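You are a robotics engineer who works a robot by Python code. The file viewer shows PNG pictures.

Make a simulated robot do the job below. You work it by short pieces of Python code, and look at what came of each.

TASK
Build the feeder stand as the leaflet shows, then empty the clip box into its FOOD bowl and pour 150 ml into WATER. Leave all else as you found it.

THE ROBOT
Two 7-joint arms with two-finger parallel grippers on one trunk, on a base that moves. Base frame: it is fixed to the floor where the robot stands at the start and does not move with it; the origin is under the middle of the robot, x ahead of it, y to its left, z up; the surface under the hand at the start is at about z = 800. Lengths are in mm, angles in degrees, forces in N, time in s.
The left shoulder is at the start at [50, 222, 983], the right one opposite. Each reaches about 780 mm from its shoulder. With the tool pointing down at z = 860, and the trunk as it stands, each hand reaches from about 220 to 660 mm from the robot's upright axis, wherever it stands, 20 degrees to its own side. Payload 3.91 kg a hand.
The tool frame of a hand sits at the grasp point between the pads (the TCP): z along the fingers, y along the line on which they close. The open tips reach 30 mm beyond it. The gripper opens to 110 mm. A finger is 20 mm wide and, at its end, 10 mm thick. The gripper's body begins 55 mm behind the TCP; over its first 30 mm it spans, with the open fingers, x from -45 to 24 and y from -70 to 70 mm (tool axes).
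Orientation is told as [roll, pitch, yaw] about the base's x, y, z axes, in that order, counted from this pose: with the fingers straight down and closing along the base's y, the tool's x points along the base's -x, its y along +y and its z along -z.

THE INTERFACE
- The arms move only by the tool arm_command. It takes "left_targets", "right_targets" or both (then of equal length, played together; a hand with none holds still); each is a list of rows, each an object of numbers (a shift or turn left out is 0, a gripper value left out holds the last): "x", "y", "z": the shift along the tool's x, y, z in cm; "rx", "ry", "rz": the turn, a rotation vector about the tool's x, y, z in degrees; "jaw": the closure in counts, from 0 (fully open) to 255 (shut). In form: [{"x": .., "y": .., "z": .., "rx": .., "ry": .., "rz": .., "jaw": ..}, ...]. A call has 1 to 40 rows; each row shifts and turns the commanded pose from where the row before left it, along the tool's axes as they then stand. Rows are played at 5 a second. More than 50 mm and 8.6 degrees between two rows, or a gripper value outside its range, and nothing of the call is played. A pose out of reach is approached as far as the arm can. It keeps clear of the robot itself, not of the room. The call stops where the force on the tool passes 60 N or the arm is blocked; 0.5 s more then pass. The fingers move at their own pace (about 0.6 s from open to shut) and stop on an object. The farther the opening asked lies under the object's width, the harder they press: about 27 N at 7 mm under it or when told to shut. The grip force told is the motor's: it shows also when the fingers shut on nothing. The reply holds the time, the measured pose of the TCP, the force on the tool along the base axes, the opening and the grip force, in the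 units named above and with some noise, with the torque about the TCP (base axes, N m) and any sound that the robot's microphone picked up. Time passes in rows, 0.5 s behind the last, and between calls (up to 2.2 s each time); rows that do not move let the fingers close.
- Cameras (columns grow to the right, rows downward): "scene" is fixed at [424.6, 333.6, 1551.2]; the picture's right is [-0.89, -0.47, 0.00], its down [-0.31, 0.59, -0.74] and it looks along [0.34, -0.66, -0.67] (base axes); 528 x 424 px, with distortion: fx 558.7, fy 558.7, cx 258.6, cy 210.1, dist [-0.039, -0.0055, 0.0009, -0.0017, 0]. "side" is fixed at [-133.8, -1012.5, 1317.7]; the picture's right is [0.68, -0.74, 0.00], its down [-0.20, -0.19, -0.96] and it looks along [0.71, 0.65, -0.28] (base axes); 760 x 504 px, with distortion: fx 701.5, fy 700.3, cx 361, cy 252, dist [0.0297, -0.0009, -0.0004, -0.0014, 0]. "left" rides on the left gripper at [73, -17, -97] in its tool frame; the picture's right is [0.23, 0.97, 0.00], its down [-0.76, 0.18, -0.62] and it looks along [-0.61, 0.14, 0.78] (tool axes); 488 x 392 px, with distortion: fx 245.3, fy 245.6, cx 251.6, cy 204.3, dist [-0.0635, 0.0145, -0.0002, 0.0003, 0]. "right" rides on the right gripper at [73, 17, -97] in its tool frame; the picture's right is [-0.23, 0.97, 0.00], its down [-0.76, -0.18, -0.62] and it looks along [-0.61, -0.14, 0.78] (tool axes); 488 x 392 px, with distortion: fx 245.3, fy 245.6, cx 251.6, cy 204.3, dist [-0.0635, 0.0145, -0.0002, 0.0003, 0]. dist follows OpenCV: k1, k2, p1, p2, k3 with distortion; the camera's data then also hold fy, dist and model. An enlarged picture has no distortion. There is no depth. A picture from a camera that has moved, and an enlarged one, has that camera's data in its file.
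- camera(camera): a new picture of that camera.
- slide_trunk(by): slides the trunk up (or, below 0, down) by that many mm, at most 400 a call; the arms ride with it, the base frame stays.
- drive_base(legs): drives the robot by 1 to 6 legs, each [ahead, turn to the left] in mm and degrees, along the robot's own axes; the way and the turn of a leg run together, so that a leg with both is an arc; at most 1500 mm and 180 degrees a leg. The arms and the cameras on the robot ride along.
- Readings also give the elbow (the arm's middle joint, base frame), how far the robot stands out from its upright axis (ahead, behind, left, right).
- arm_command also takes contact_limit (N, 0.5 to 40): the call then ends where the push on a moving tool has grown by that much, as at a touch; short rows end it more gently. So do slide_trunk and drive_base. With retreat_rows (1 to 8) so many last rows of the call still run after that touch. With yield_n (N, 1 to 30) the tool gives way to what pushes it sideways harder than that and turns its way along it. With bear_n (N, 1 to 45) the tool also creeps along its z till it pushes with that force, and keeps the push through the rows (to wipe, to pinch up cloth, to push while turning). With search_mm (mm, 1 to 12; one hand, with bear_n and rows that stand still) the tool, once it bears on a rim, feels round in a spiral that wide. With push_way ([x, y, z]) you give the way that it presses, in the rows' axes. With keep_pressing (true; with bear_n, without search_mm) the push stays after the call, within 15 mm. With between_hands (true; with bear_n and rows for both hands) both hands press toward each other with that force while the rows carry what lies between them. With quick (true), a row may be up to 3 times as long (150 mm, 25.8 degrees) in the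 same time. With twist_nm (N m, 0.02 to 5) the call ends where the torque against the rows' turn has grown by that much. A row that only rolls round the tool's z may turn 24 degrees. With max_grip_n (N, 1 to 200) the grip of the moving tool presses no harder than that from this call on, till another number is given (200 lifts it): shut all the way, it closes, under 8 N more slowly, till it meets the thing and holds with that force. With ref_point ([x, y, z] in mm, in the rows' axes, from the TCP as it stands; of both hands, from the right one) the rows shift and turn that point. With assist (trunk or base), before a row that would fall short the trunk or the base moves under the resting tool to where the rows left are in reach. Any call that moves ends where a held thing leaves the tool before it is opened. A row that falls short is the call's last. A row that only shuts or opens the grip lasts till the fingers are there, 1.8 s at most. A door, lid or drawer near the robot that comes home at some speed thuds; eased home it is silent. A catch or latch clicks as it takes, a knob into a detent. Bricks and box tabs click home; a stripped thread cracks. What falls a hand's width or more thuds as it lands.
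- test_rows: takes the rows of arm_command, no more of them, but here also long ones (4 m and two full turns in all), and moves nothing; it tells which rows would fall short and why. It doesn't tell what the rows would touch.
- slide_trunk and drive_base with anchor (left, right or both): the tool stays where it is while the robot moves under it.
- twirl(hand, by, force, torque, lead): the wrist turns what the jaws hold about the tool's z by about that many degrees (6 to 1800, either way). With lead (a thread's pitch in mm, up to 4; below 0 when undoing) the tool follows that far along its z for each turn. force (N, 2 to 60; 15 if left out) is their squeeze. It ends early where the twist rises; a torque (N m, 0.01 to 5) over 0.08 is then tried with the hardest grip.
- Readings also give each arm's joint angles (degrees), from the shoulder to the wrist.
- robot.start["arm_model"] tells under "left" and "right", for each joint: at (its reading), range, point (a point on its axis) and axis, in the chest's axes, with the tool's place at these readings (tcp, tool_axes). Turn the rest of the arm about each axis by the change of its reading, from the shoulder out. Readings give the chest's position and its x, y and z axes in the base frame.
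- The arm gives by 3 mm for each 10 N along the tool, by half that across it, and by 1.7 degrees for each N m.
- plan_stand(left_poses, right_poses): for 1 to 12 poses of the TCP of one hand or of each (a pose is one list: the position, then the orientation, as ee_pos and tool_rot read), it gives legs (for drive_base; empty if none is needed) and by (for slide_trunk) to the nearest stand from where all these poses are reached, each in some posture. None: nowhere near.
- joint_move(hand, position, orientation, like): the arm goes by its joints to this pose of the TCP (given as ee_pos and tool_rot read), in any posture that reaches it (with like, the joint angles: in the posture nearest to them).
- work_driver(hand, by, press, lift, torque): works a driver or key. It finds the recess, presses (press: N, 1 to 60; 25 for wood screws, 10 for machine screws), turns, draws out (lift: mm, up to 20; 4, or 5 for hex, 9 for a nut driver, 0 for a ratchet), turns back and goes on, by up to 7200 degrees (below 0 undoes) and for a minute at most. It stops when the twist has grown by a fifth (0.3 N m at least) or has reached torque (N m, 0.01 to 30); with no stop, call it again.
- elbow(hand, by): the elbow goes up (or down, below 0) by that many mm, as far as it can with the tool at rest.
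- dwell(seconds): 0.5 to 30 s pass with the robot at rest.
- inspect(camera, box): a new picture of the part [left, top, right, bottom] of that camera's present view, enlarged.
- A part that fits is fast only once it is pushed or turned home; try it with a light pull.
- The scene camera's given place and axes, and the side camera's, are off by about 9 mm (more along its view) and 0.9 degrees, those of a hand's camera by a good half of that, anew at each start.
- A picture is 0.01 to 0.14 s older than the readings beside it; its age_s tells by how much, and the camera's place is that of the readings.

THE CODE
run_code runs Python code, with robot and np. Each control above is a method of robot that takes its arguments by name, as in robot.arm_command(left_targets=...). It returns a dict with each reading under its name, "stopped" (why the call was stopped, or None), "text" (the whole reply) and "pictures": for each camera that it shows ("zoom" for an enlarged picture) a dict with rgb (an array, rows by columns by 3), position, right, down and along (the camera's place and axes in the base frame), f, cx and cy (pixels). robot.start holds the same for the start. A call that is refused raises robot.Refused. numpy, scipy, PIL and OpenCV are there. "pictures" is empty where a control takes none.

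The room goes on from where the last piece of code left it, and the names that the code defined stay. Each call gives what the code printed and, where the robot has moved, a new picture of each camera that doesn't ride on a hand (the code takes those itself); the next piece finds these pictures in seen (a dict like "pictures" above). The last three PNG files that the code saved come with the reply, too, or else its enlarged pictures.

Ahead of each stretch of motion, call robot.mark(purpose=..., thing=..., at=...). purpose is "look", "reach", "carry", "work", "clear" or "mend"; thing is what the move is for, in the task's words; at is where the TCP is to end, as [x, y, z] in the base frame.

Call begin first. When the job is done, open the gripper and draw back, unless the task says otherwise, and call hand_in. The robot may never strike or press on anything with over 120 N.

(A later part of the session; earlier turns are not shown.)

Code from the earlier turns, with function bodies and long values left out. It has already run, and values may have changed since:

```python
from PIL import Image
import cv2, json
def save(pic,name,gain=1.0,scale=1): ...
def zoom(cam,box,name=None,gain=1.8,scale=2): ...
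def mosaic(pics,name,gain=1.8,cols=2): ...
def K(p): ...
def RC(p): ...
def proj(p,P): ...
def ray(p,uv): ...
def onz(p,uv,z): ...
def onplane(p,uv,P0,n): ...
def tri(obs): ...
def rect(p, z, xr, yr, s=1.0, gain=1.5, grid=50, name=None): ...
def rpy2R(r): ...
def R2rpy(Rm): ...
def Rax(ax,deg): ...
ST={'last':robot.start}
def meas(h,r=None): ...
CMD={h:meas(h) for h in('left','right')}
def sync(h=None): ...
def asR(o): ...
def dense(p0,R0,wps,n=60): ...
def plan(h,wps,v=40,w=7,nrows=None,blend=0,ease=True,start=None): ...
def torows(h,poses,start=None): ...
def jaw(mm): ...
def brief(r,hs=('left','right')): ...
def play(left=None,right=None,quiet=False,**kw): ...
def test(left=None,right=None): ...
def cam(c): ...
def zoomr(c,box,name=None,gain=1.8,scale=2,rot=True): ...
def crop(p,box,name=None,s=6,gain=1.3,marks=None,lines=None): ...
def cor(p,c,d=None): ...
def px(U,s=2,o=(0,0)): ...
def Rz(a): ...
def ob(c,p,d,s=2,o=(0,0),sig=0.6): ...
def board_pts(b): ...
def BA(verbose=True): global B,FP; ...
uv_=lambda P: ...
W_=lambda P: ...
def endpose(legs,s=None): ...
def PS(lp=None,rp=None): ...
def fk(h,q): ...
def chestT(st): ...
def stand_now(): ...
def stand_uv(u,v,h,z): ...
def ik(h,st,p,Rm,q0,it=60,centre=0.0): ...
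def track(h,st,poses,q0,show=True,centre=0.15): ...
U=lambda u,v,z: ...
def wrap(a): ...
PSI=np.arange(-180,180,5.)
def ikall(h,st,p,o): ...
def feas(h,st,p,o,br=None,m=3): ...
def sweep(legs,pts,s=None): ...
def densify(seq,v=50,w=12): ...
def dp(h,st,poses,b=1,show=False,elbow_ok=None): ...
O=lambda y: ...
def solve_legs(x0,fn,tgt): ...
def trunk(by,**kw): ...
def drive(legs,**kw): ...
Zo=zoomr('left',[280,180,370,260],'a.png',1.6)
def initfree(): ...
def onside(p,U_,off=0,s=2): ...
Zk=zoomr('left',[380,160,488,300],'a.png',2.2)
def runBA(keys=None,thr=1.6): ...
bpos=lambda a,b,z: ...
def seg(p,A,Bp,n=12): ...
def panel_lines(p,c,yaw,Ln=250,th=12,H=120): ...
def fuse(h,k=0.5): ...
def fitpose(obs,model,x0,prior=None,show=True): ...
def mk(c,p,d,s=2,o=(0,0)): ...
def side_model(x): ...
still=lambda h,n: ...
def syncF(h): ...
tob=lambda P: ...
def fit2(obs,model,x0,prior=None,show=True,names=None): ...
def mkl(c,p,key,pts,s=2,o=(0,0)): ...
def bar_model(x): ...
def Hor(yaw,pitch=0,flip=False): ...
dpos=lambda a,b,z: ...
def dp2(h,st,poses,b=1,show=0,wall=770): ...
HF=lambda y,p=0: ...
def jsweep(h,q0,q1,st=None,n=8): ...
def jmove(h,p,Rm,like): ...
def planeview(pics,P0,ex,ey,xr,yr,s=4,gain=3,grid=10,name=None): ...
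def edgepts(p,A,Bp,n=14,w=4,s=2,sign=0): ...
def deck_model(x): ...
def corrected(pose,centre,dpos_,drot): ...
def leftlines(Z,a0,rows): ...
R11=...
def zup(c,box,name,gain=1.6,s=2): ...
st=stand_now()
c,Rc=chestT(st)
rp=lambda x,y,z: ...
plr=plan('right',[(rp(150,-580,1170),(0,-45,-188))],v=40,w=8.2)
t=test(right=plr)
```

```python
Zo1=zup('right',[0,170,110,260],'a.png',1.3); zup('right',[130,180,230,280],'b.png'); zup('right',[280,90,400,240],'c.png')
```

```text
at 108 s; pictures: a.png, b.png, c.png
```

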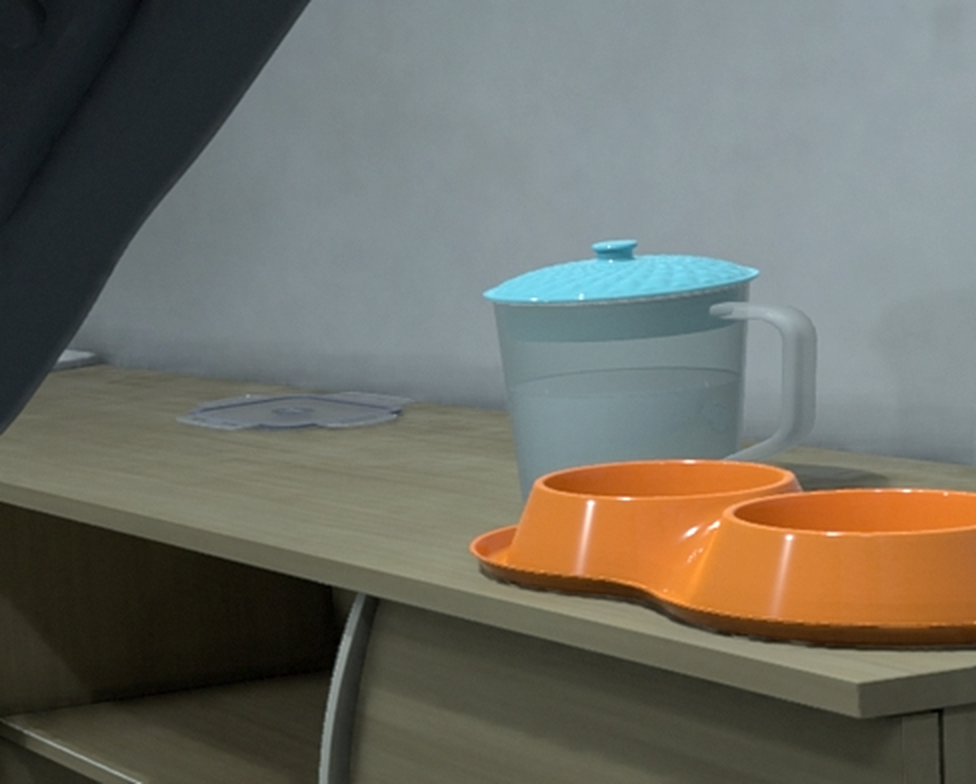

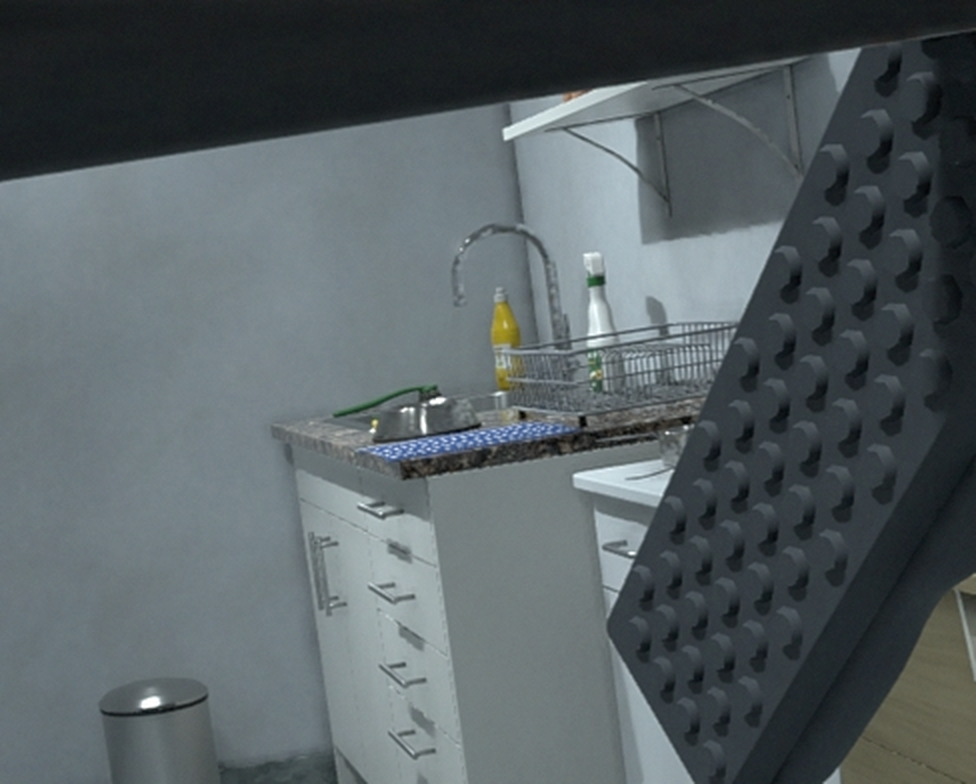

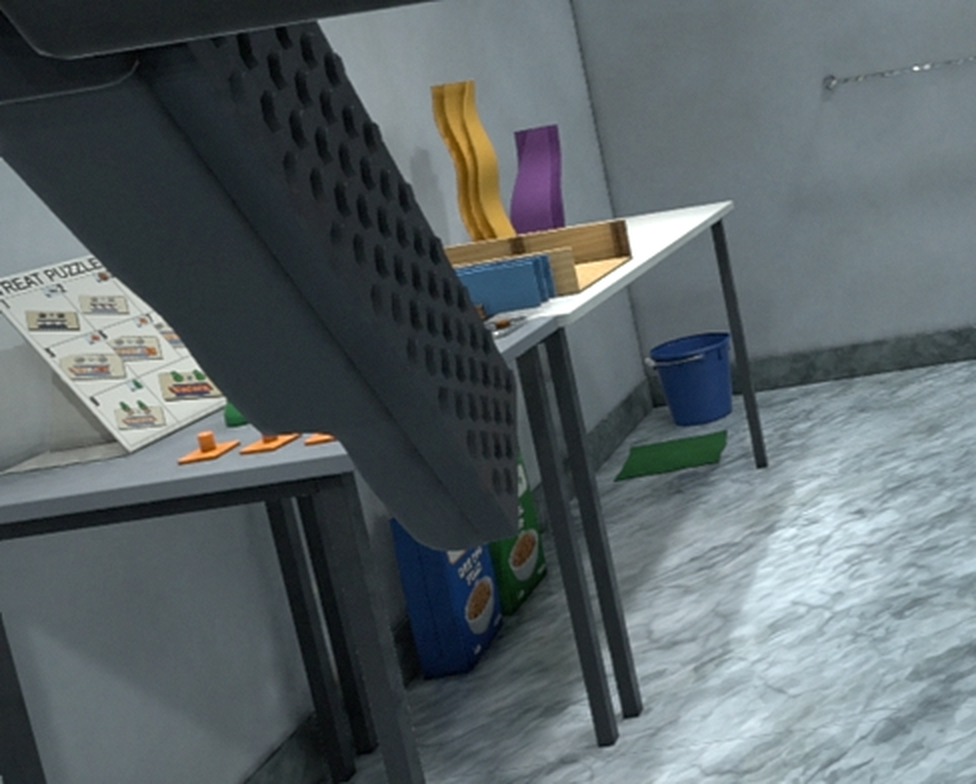

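```python
p,Rm=CMD['right']; r=play(right=[(p,Rm,255)],quiet=True)
R13=cam('right'); Image.fromarray(np.clip(R13['rgb'][::-1,::-1]*1.5,0,255).astype(np.uint8)).resize((1220,980),Image.LANCZOS).save('a.png')
zup('right',[80,180,190,280],'b.png'); zup('right',[320,110,430,220],'c.png')
```

```text
at 109 s; pictures: scene, side, a.png, b.png, c.png
```

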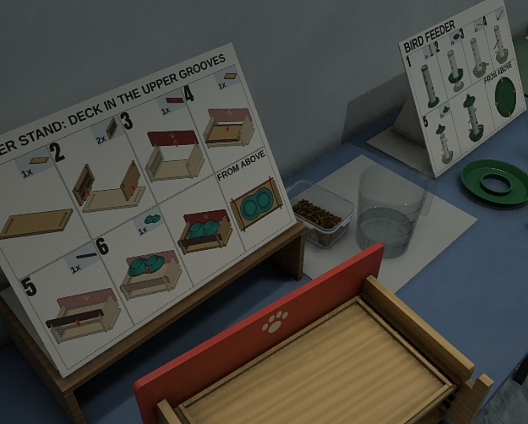

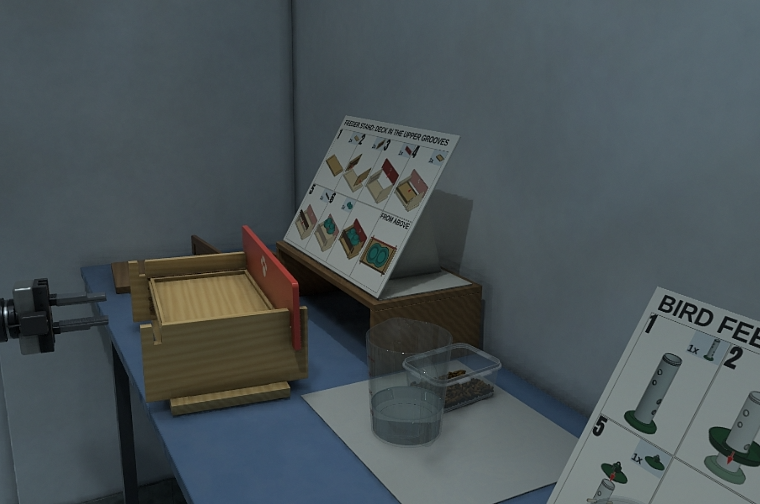

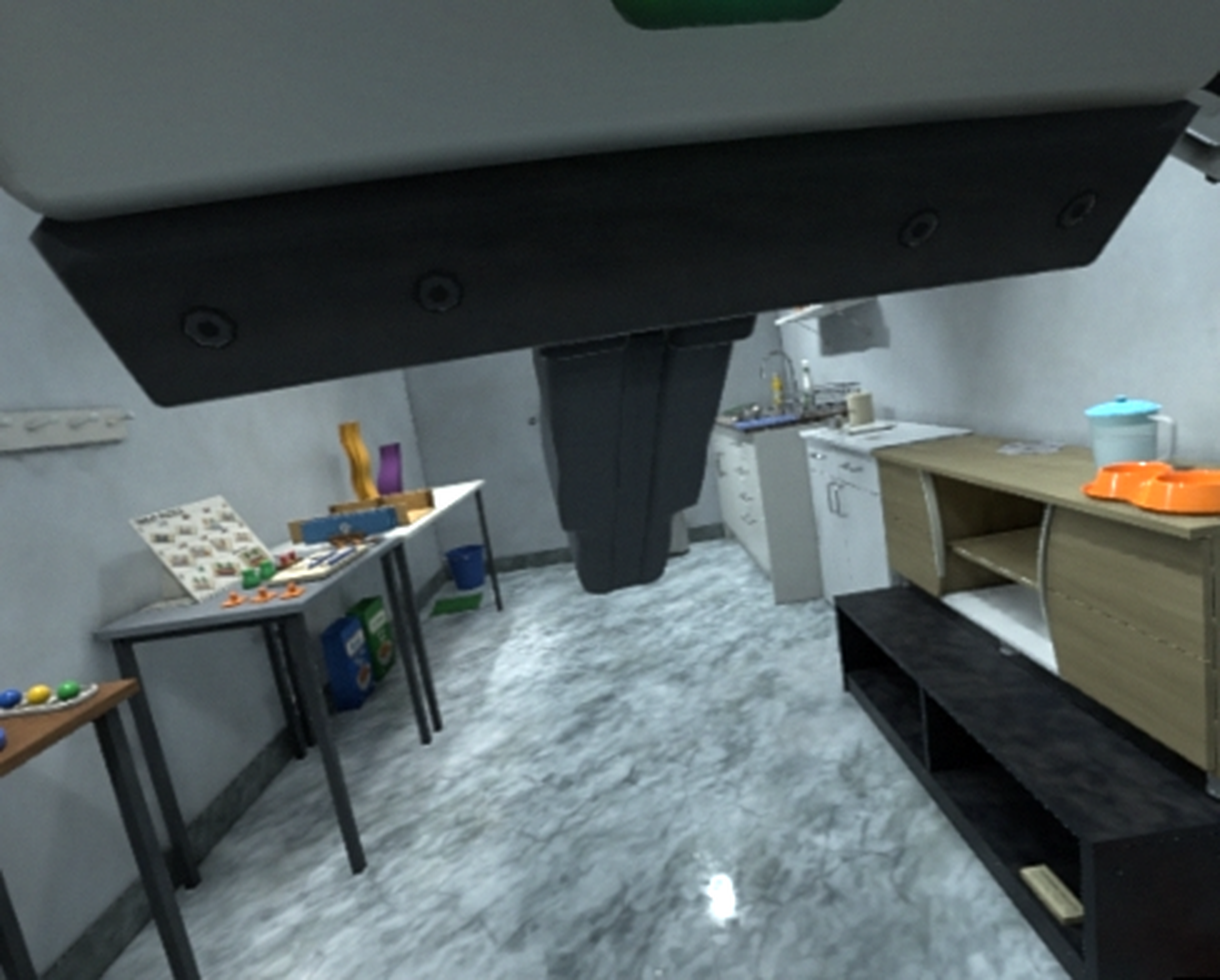

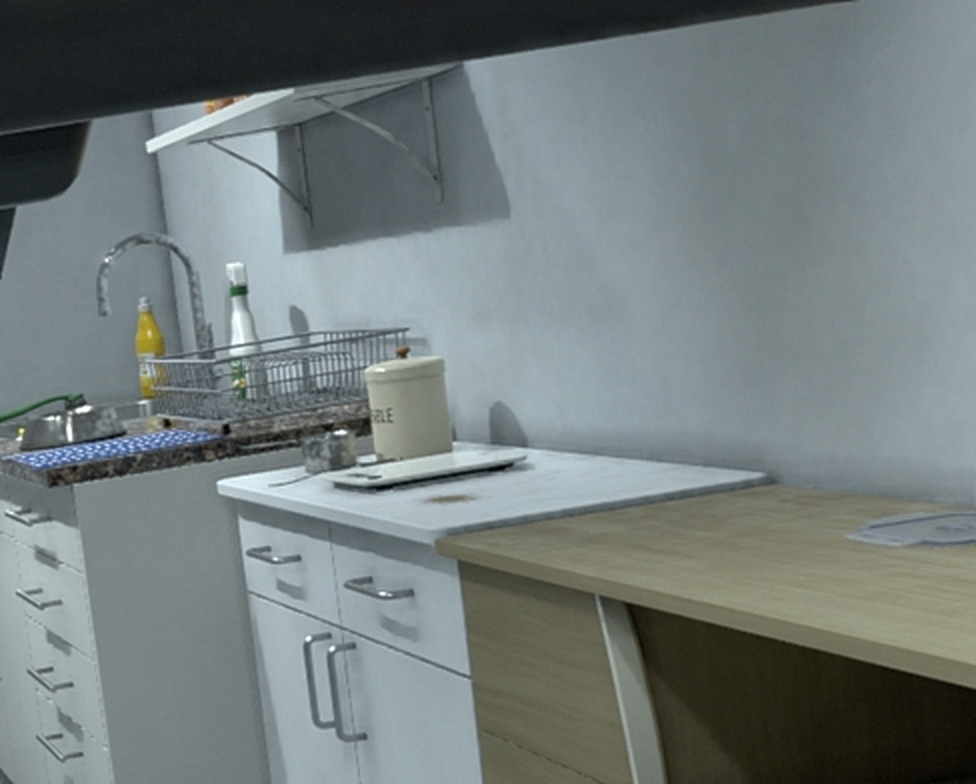

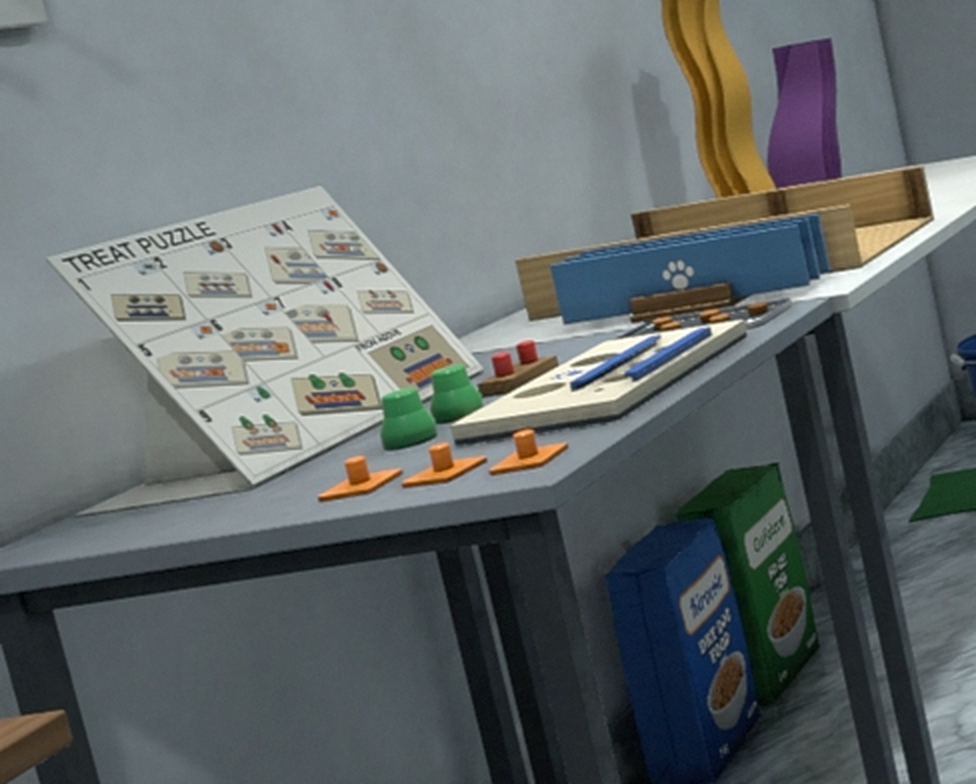

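```python
r13=cor(R13,'right'); zk=cor(Zk,'left')
up=lambda U_,s=2.5: np.array([487,391])-px(U_,s)
X,e=tri([(r13,up((1088,838))),(zk,px((955,342)))]); print('bench top near-front',uv_(X),e); zbn=X[2]
print('bench bottom near-front',uv_(onz(zk,px((694,135)),0)),'bench back near',uv_(onz(zk,px((483,258)),0)),uv_(onz(zk,px((690,475)),zbn)))
print('bench far front',uv_(onz(r13,up((835,597)),zbn)),uv_(onz(r13,up((843,690)),0)),'far back',uv_(onz(r13,up((912,586)),zbn)))
X,e=tri([(r13,up((1203,770))),(zk,px((752,523)))]); print('sideboard bottom near-front',uv_(X),e)
for z in (780,820,860,900): print(z,'top near-front',uv_(onz(r13,up((1200,530)),z)),'far',uv_(onz(r13,up((872,452)),z)))
print('cam',uv_(r13['position']))
# leaflet top view: homography from the four panel crossings (a,b in mm)
Hl=cv2.getPerspectiveTransform(np.float32([(505,331),(838,130),(926,364),(606,572)]),np.float32([(102.5,171.4),(102.5,-171.4),(-102.5,-171.4),(-102.5,171.4)]))
pts=np.float32([[(577,380),(590,440),(640,488),(680,491),(620,289),(680,272),(760,207),(800,208),(850,245),(865,305),(820,400),(750,425),(700,268),(612,385),(722,383),(722,315),(835,312),(665,315),(668,452)]])
print(np.round(cv2.perspectiveTransform(pts,Hl)[0]).tolist())
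```

```text
bench top near-front [-1010.4   316.5   353.7] [0.3, 0.3]
bench bottom near-front [[-1009.    316.3     0. ]] bench back near [[-991.7  562.     0. ]] [[-1006.8   557.3   353.7]]
bench far front [[-2173.9   312.7   353.7]] [[-2185.    308.4     0. ]] far back [[-2161.4   575.3   353.7]]
sideboard bottom near-front [-1057.6   548.6   400.5] [2.0, 2.0]
780 top near-front [[-1156.2   644.2   780. ]] far [[-2483.    615.3   780. ]]
820 top near-front [[-1055.3   549.3   820. ]] far [[-2251.9   523.1   820. ]]
860 top near-front [[-954.3  454.3  860. ]] far [[-2020.9   431.    860. ]]
900 top near-front [[-853.4  359.3  900. ]] far [[-1789.8   338.9   900. ]]
cam [-127.4 -323.9 1187.8]
[[40.0, 131.0], [-6.0, 140.0], [-60.0, 116.0], [-80.0, 84.0], [84.0, 66.0], [71.0, 11.0], [82.0, -78.0], [64.0, -112.0], [17.0, -144.0], [-32.0, -137.0], [-79.0, -65.0], [-65.0, 3.0], [65.0, -7.0], [22.0, 104.0], [-23.0, 13.0], [24.0, -10.0], [-24.0, -108.0], [48.0, 38.0], [-47.0, 81.0]]
at 109 s; pictures: none, as the robot has not moved
```

```python
zo=cor(Zo1,'right'); up2=lambda U_: np.array([487,391])-px(U_,2)
print('base outline',uv_(onz(zo,up2([(478,568),(520,587),(600,597),(660,612),(720,633),(820,645),(900,647),(970,645)]),820)))
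for zr_ in (870,880):
    print(zr_,'left cup',uv_(onz(zo,up2([(533,482),(660,500),(797,474),(670,460)]),zr_)).tolist().__repr__()[:0],np.round(uv_(onz(zo,up2([(533,482),(660,500),(797,474),(670,460)]),zr_))[:,:2]).tolist(),'right cup',np.round(uv_(onz(zo,up2([(720,514),(860,534),(870,489)]),zr_))[:,:2]).tolist())
print('floor bowl',np.round(uv_(onz(zk,px([(322,180),(430,97),(478,125),(510,195),(360,235),(400,270)]),10))[:,:2]).tolist())
print('sideboard corner',uv_(onz(zo,up2([(862,685),(2,483),(975,668)]),820)),'pitcher knob z~1000',uv_(onz(zo,up2((615,245)),1000)))
```

```text
base outline [[-1356.2   586.7   820. ]
 [-1305.4   572.2   820. ]
 [-1264.7   584.4   820. ]
 [-1223.4   582.4   820. ]
 [-1175.7   572.4   820. ]
 [-1136.4   586.6   820. ]
 [-1117.4   607.    820. ]
 [-1106.4   629.1   820. ]]
870 left cup  [[-1350.0, 618.0], [-1268.0, 622.0], [-1279.0, 707.0], [-1353.0, 700.0]] right cup [[-1223.0, 615.0], [-1150.0, 620.0], [-1227.0, 698.0]]
880 left cup  [[-1312.0, 588.0], [-1232.0, 593.0], [-1243.0, 674.0], [-1315.0, 668.0]] right cup [[-1188.0, 586.0], [-1118.0, 590.0], [-1193.0, 666.0]]
floor bowl [[-709.0, 616.0], [-702.0, 476.0], [-782.0, 463.0], [-910.0, 491.0], [-822.0, 634.0], [-914.0, 635.0]]
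sideboard corner [[-1074.8   549.2   820. ]
 [-1803.8   538.7   820. ]
 [-1075.7   601.1   820. ]] pitcher knob z~1000 [[-1392.7   706.7  1000. ]]
at 109 s; pictures: none, as the robot has not moved
```

```python
st=stand_now(); c,Rc=chestT(st); hd=st[2]
pL=rp(400,200,1070); oL=(0,0,hd+100)
Q,mar,E=ikall('left',st,pL,oL); qL=Q[1,int(np.where(PSI==85)[0][0])]; print(qL)
jsweep('left',ST['last']['left_joint angles'],qL)
plr=plan('right',[(rp(330,-480,1130),(0,-15,hd-90),jaw(60)),(rp(430,-280,1070),(0,0,hd-40),jaw(60))],v=42,w=8.2,blend=0.7); print(len(plr)); test(right=plr)
legs=solve_legs([60,-400,100],lambda x:[[-240,x[0]],[x[1],0],[0,x[2]]],stand_uv(-880,15,130,0)); print(legs)
sweep(legs+[[150,0]],[(-50,235),(-293,170),(-293,-170),(50,-235),(400,200),(430,-280)])
```

```text
[115.2  49.5 -95.7 108.6 -70.2  97.5 -20.4]
0.0 tip [349.0, 166.0, 912.0] cam [233.0, 261.0, 911.0] wrist [131.0, 193.0, 911.0] elbow [-42.0, 423.0, 884.0]
0.12 tip [339.0, 100.0, 1025.0] cam [267.0, 231.0, 1008.0] wrist [155.0, 206.0, 967.0] elbow [4.0, 447.0, 917.0]
0.25 tip [288.0, 52.0, 1092.0] cam [266.0, 200.0, 1092.0] wrist [169.0, 222.0, 1020.0] elbow [41.0, 473.0, 958.0]
0.38 tip [228.0, 31.0, 1110.0] cam [241.0, 175.0, 1150.0] wrist [176.0, 241.0, 1070.0] elbow [67.0, 501.0, 1006.0]
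0.5 tip [180.0, 46.0, 1090.0] cam [209.0, 164.0, 1178.0] wrist [178.0, 265.0, 1116.0] elbow [80.0, 530.0, 1056.0]
0.62 tip [156.0, 98.0, 1057.0] cam [181.0, 173.0, 1184.0] wrist [174.0, 292.0, 1158.0] elbow [81.0, 561.0, 1105.0]
0.75 tip [149.0, 180.0, 1030.0] cam [162.0, 202.0, 1178.0] wrist [166.0, 324.0, 1196.0] elbow [70.0, 592.0, 1150.0]
0.88 tip [147.0, 283.0, 1024.0] cam [149.0, 251.0, 1170.0] wrist [153.0, 358.0, 1231.0] elbow [49.0, 623.0, 1188.0]
1.0 tip [136.0, 393.0, 1040.0] cam [135.0, 313.0, 1167.0] wrist [136.0, 393.0, 1260.0] elbow [20.0, 654.0, 1215.0]
17
every row is in reach
[[-240.0, 41.2], [-412.4, 0.0], [0.0, 99.1]]
  axis [-355.  274.] h 0 [[-405.0, 509.0], [-648.0, 444.0], [-648.0, 104.0], [-305.0, 39.0], [45.0, 474.0], [75.0, -5.0]]
  axis [-415.  269.] h 10 [[-506.0, 491.0], [-733.0, 384.0], [-672.0, 49.0], [-323.0, 47.0], [-57.0, 537.0], [59.0, 71.0]]
  axis [-472.  253.] h 21 [[-602.0, 455.0], [-806.0, 309.0], [-687.0, -9.0], [-343.0, 51.0], [-168.0, 581.0], [29.0, 142.0]]
  axis [-526.  227.] h 31 [[-690.0, 403.0], [-865.0, 222.0], [-690.0, -69.0], [-363.0, 51.0], [-286.0, 604.0], [-13.0, 208.0]]
  axis [-615.  174.] h 31 [[-778.0, 350.0], [-953.0, 169.0], [-779.0, -122.0], [-451.0, -2.0], [-374.0, 551.0], [-102.0, 155.0]]
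  axis [-703.  121.] h 31 [[-867.0, 297.0], [-1042.0, 117.0], [-867.0, -175.0], [-540.0, -55.0], [-463.0, 498.0], [-190.0, 102.0]]
  axis [-792.   68.] h 31 [[-955.0, 244.0], [-1130.0, 64.0], [-956.0, -228.0], [-628.0, -108.0], [-551.0, 445.0], [-279.0, 49.0]]
  axis [-880.   15.] h 31 [[-1044.0, 191.0], [-1219.0, 11.0], [-1044.0, -281.0], [-716.0, -161.0], [-640.0, 392.0], [-367.0, -4.0]]
  axis [-880.   15.] h 56 [[-1102.0, 106.0], [-1186.0, -131.0], [-905.0, -323.0], [-658.0, -76.0], [-820.0, 458.0], [-406.0, 213.0]]
  axis [-880.   15.] h 80 [[-1120.0, 5.0], [-1096.0, -246.0], [-761.0, -302.0], [-640.0, 26.0], [-1011.0, 443.0], [-533.0, 393.0]]
  axis [-880.   15.] h 105 [[-1094.0, -95.0], [-967.0, -312.0], [-639.0, -223.0], [-666.0, 125.0], [-1178.0, 349.0], [-723.0, 504.0]]
  axis [-880.   15.] h 130 [[-1028.0, -174.0], [-822.0, -318.0], [-561.0, -100.0], [-732.0, 205.0], [-1290.0, 193.0], [-942.0, 525.0]]
  axis [-904.   44.] h 130 [[-1052.0, -145.0], [-846.0, -290.0], [-586.0, -71.0], [-756.0, 233.0], [-1315.0, 222.0], [-966.0, 553.0]]
  axis [-928.   73.] h 130 [[-1076.0, -117.0], [-870.0, -261.0], [-610.0, -42.0], [-780.0, 262.0], [-1339.0, 250.0], [-990.0, 582.0]]
  axis [-952.  101.] h 130 [[-1100.0, -88.0], [-894.0, -232.0], [-634.0, -14.0], [-805.0, 291.0], [-1363.0, 279.0], [-1014.0, 611.0]]
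  axis [-976.  130.] h 130 [[-1124.0, -59.0], [-918.0, -204.0], [-658.0, 15.0], [-829.0, 319.0], [-1387.0, 308.0], [-1038.0, 639.0]]
at 109 s; pictures: scene, side
```

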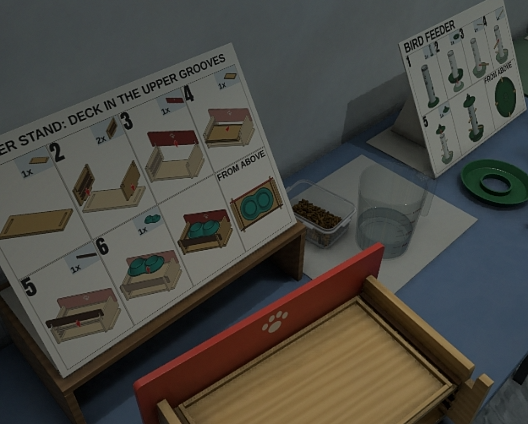

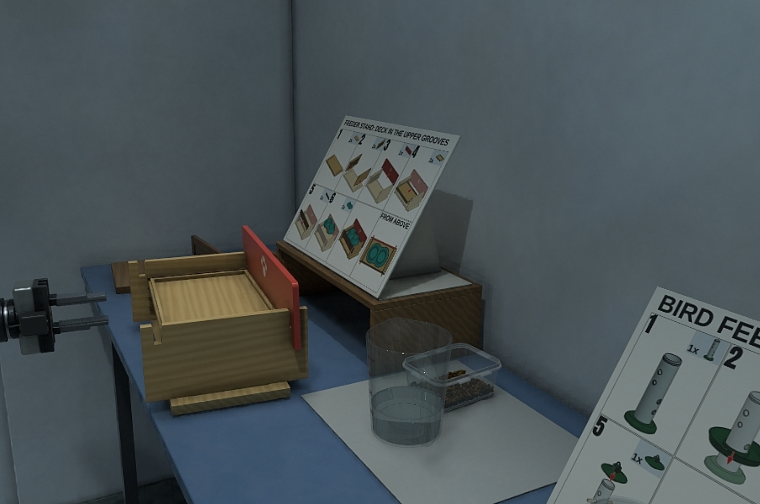

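```python
robot.mark(purpose='clear',thing='deck',at=[float(a) for a in pL])
r=jmove('left',pL,oL,qL)
robot.mark(purpose='reach',thing='double bowl',at=[float(a) for a in U(-1245,650,880)])
plr=plan('right',[(rp(330,-480,1130),(0,-15,hd-90),jaw(60)),(rp(440,-270,1080),(0,0,hd-35),jaw(60))],v=42,w=8.2,blend=0.7)
r=play(right=plr)
legs=solve_legs([36,-500,100],lambda x:[[-90,x[0]],[x[1],0],[0,x[2]]],stand_uv(-880,15,128,0)); print(legs)
r=drive(legs+[[110,0]])
R14=cam('right'); Image.fromarray(np.clip(R14['rgb'][::-1,::-1]*1.2,0,255).astype(np.uint8)).resize((1220,980),Image.LANCZOS).save('a.png')
L15=cam('left'); save(L15,'b.png',1.4,2)
```

```text
t 113.0 stopped: None base [-190.2, 351.2, -29.5] chest z 1126.8
  left [258.1, 327.9, 1070.6] [0.0, -0.2, 70.3] F [-0.3, 0.2, 0.6] T [-0.02, 0.0, -0.02] w 29.6 0.0 
     q [112.6, 49.6, -92.2, 108.3, -71.3, 99.6, -20.1] elb [237.0, 609.3, 1205.3]
t 117.0 stopped: None base [-190.2, 351.2, -29.5] chest z 1127.1
  right [64.5, -101.1, 1079.5] [0.1, 0.0, -64.1] F [0.1, -0.4, 0.2] T [0.03, -0.01, -0.03] w 59.8 0.0 
     q [-36.4, 136.5, 41.7, 97.0, 125.2, -81.5, 69.3] elb [-220.9, -108.8, 1298.5]
   right joints allow a turn about the tool's z of : [110.0, -250.0]
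[[-90.0, 36.2], [-552.9, 0.0], [0.0, 102.0]]
t 129.0 stopped: stopped in leg 4: the robot was blocked (the scanner: something stands in the base's way); the commanded pose is now the measured one base [-839.6, 329.5, 112.4] chest z 1127.9
  left [-1178.0, 623.0, 1070.9] [0.0, 0.0, -147.4] F [1.0, -0.1, 0.0] T [0.0, 0.01, -0.01] w 29.6 0.1 
     q [112.4, 49.5, -92.1, 108.4, -71.4, 99.4, -19.5] elb [-1335.9, 387.4, 1206.5]
  right [-760.1, 838.2, 1080.3] [0.2, -0.1, 77.7] F [0.1, -0.4, -1.1] T [-0.01, 0.0, 0.0] w 59.8 0.1 
     q [-36.2, 136.4, 41.5, 97.1, 125.1, -81.5, 69.3] elb [-530.1, 665.8, 1299.6]
   stops so far : 1
   stopped in leg 4 : the robot was blocked (the scanner: something stands in the base's way); the commanded pose is now the measured one
  stand uv [-901.3   34.9] 131.6 stands out [492.0, 293.0, 497.0, 493.0]
at 129 s; pictures: scene, side, a.png, b.png
```

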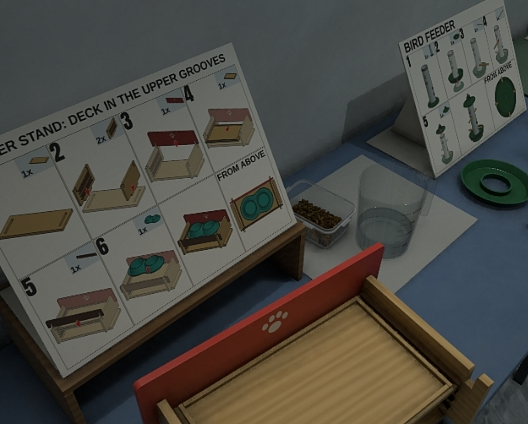

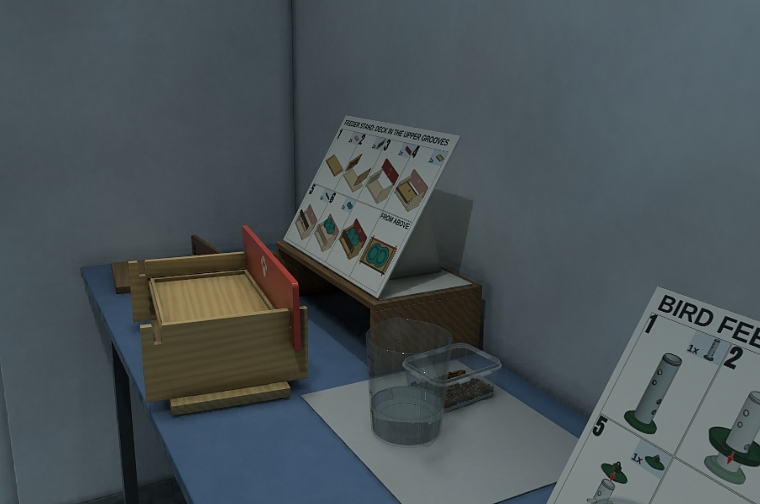

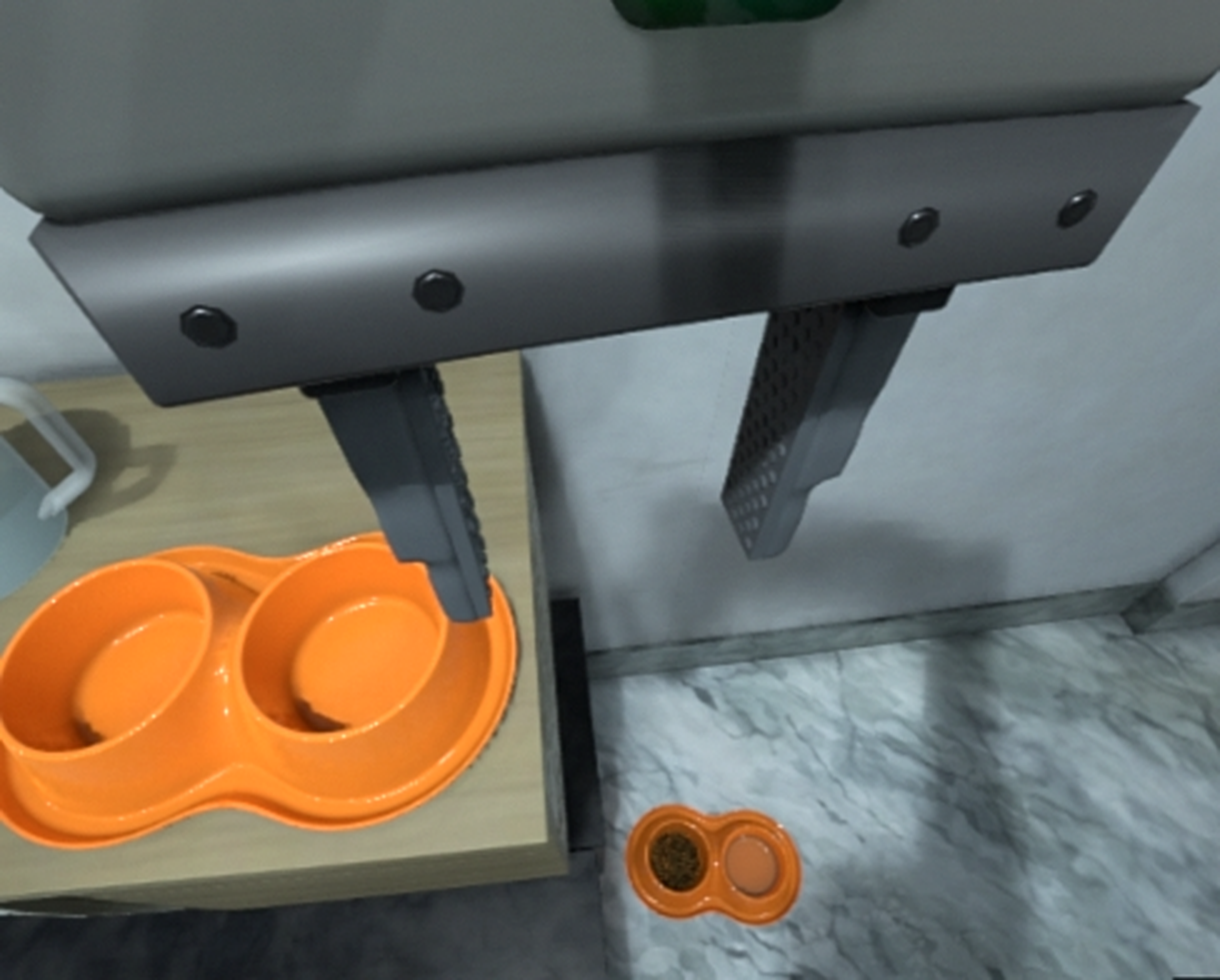

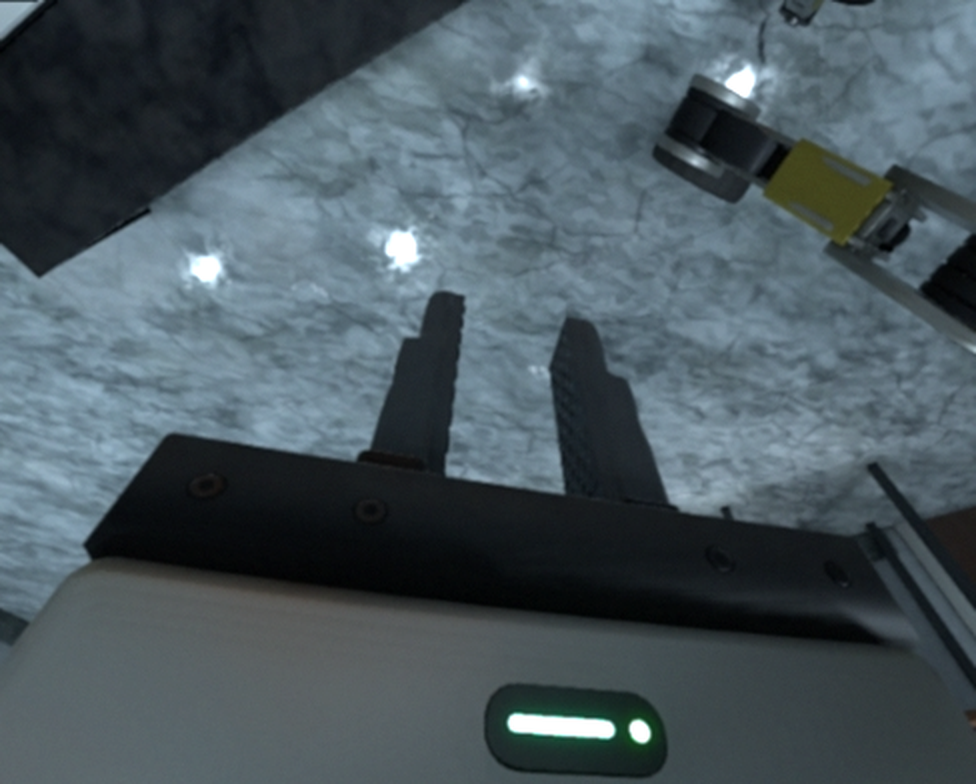

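```python
Zo2=zup('right',[270,45,488,190],'a.png',0.9); Zo3=zup('right',[295,85,400,180],'b.png',0.9); Zo4=zup('right',[390,80,488,175],'c.png',0.9)
```

```text
at 129 s; pictures: a.png, b.png, c.png
```

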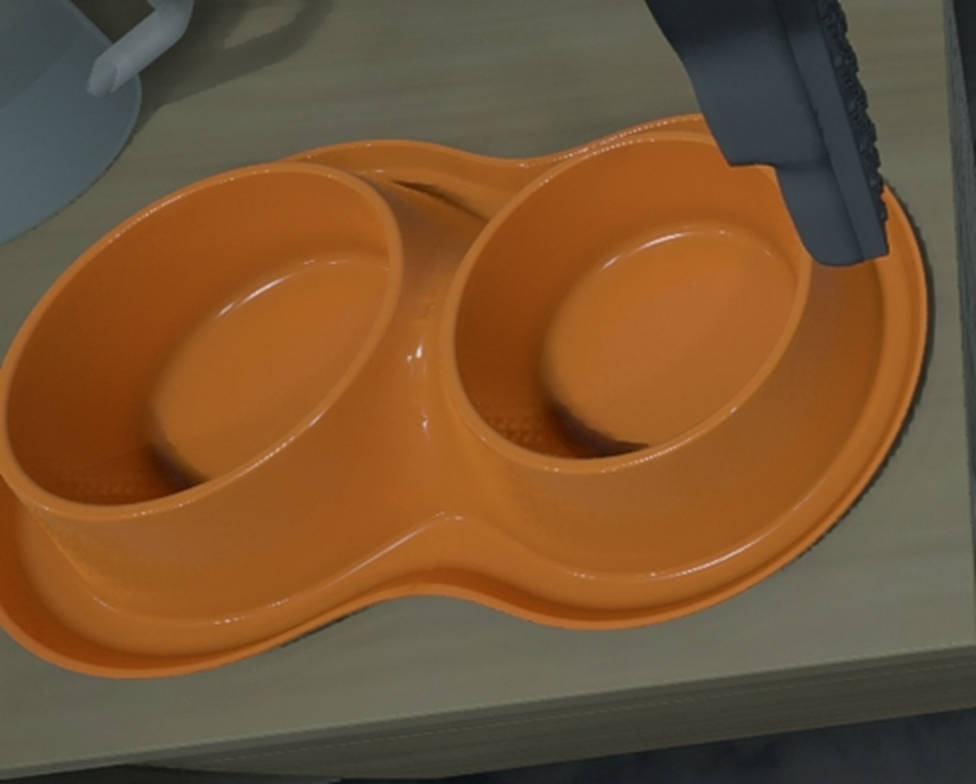

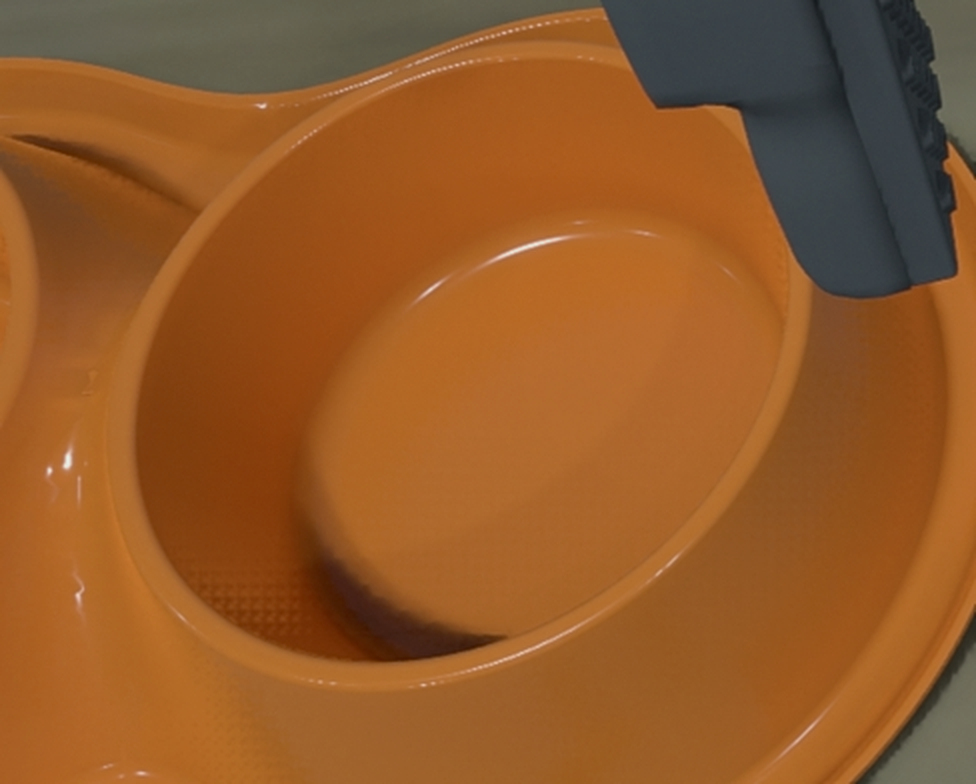

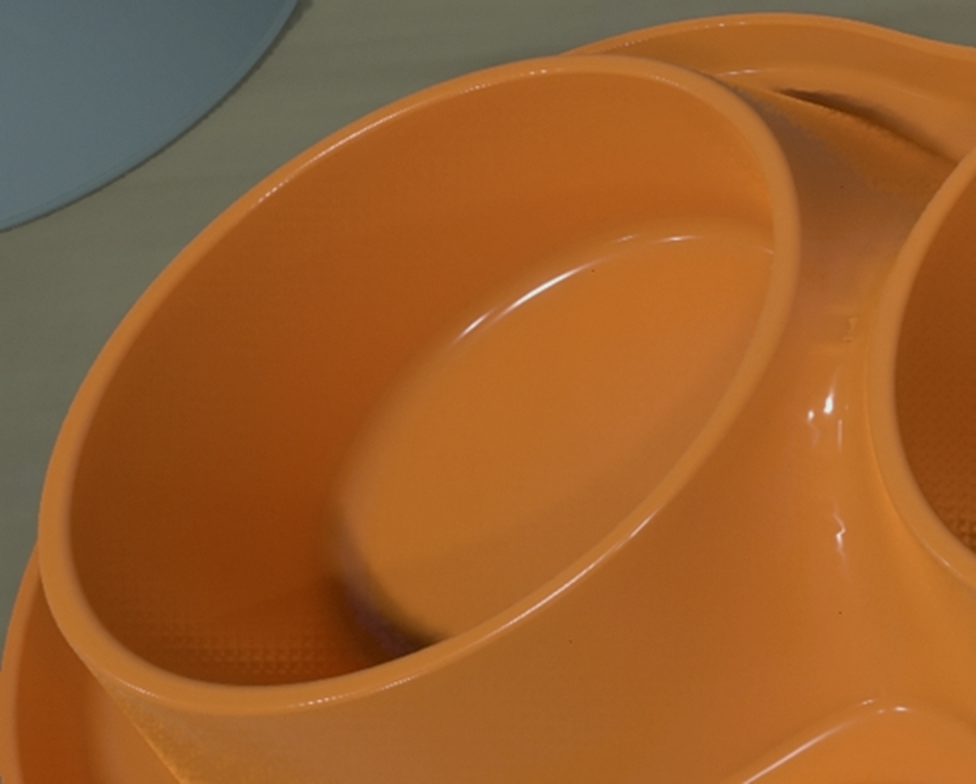

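```python
zup('right',[160,15,245,78],'a.png',1.3)
crop(Zo,[160,60,340,250],'b.png',5,1.5)
crop(Zk,[150,35,265,145],'c.png',8,1.8)
```

```text
at 129 s; pictures: a.png, b.png, c.png
```

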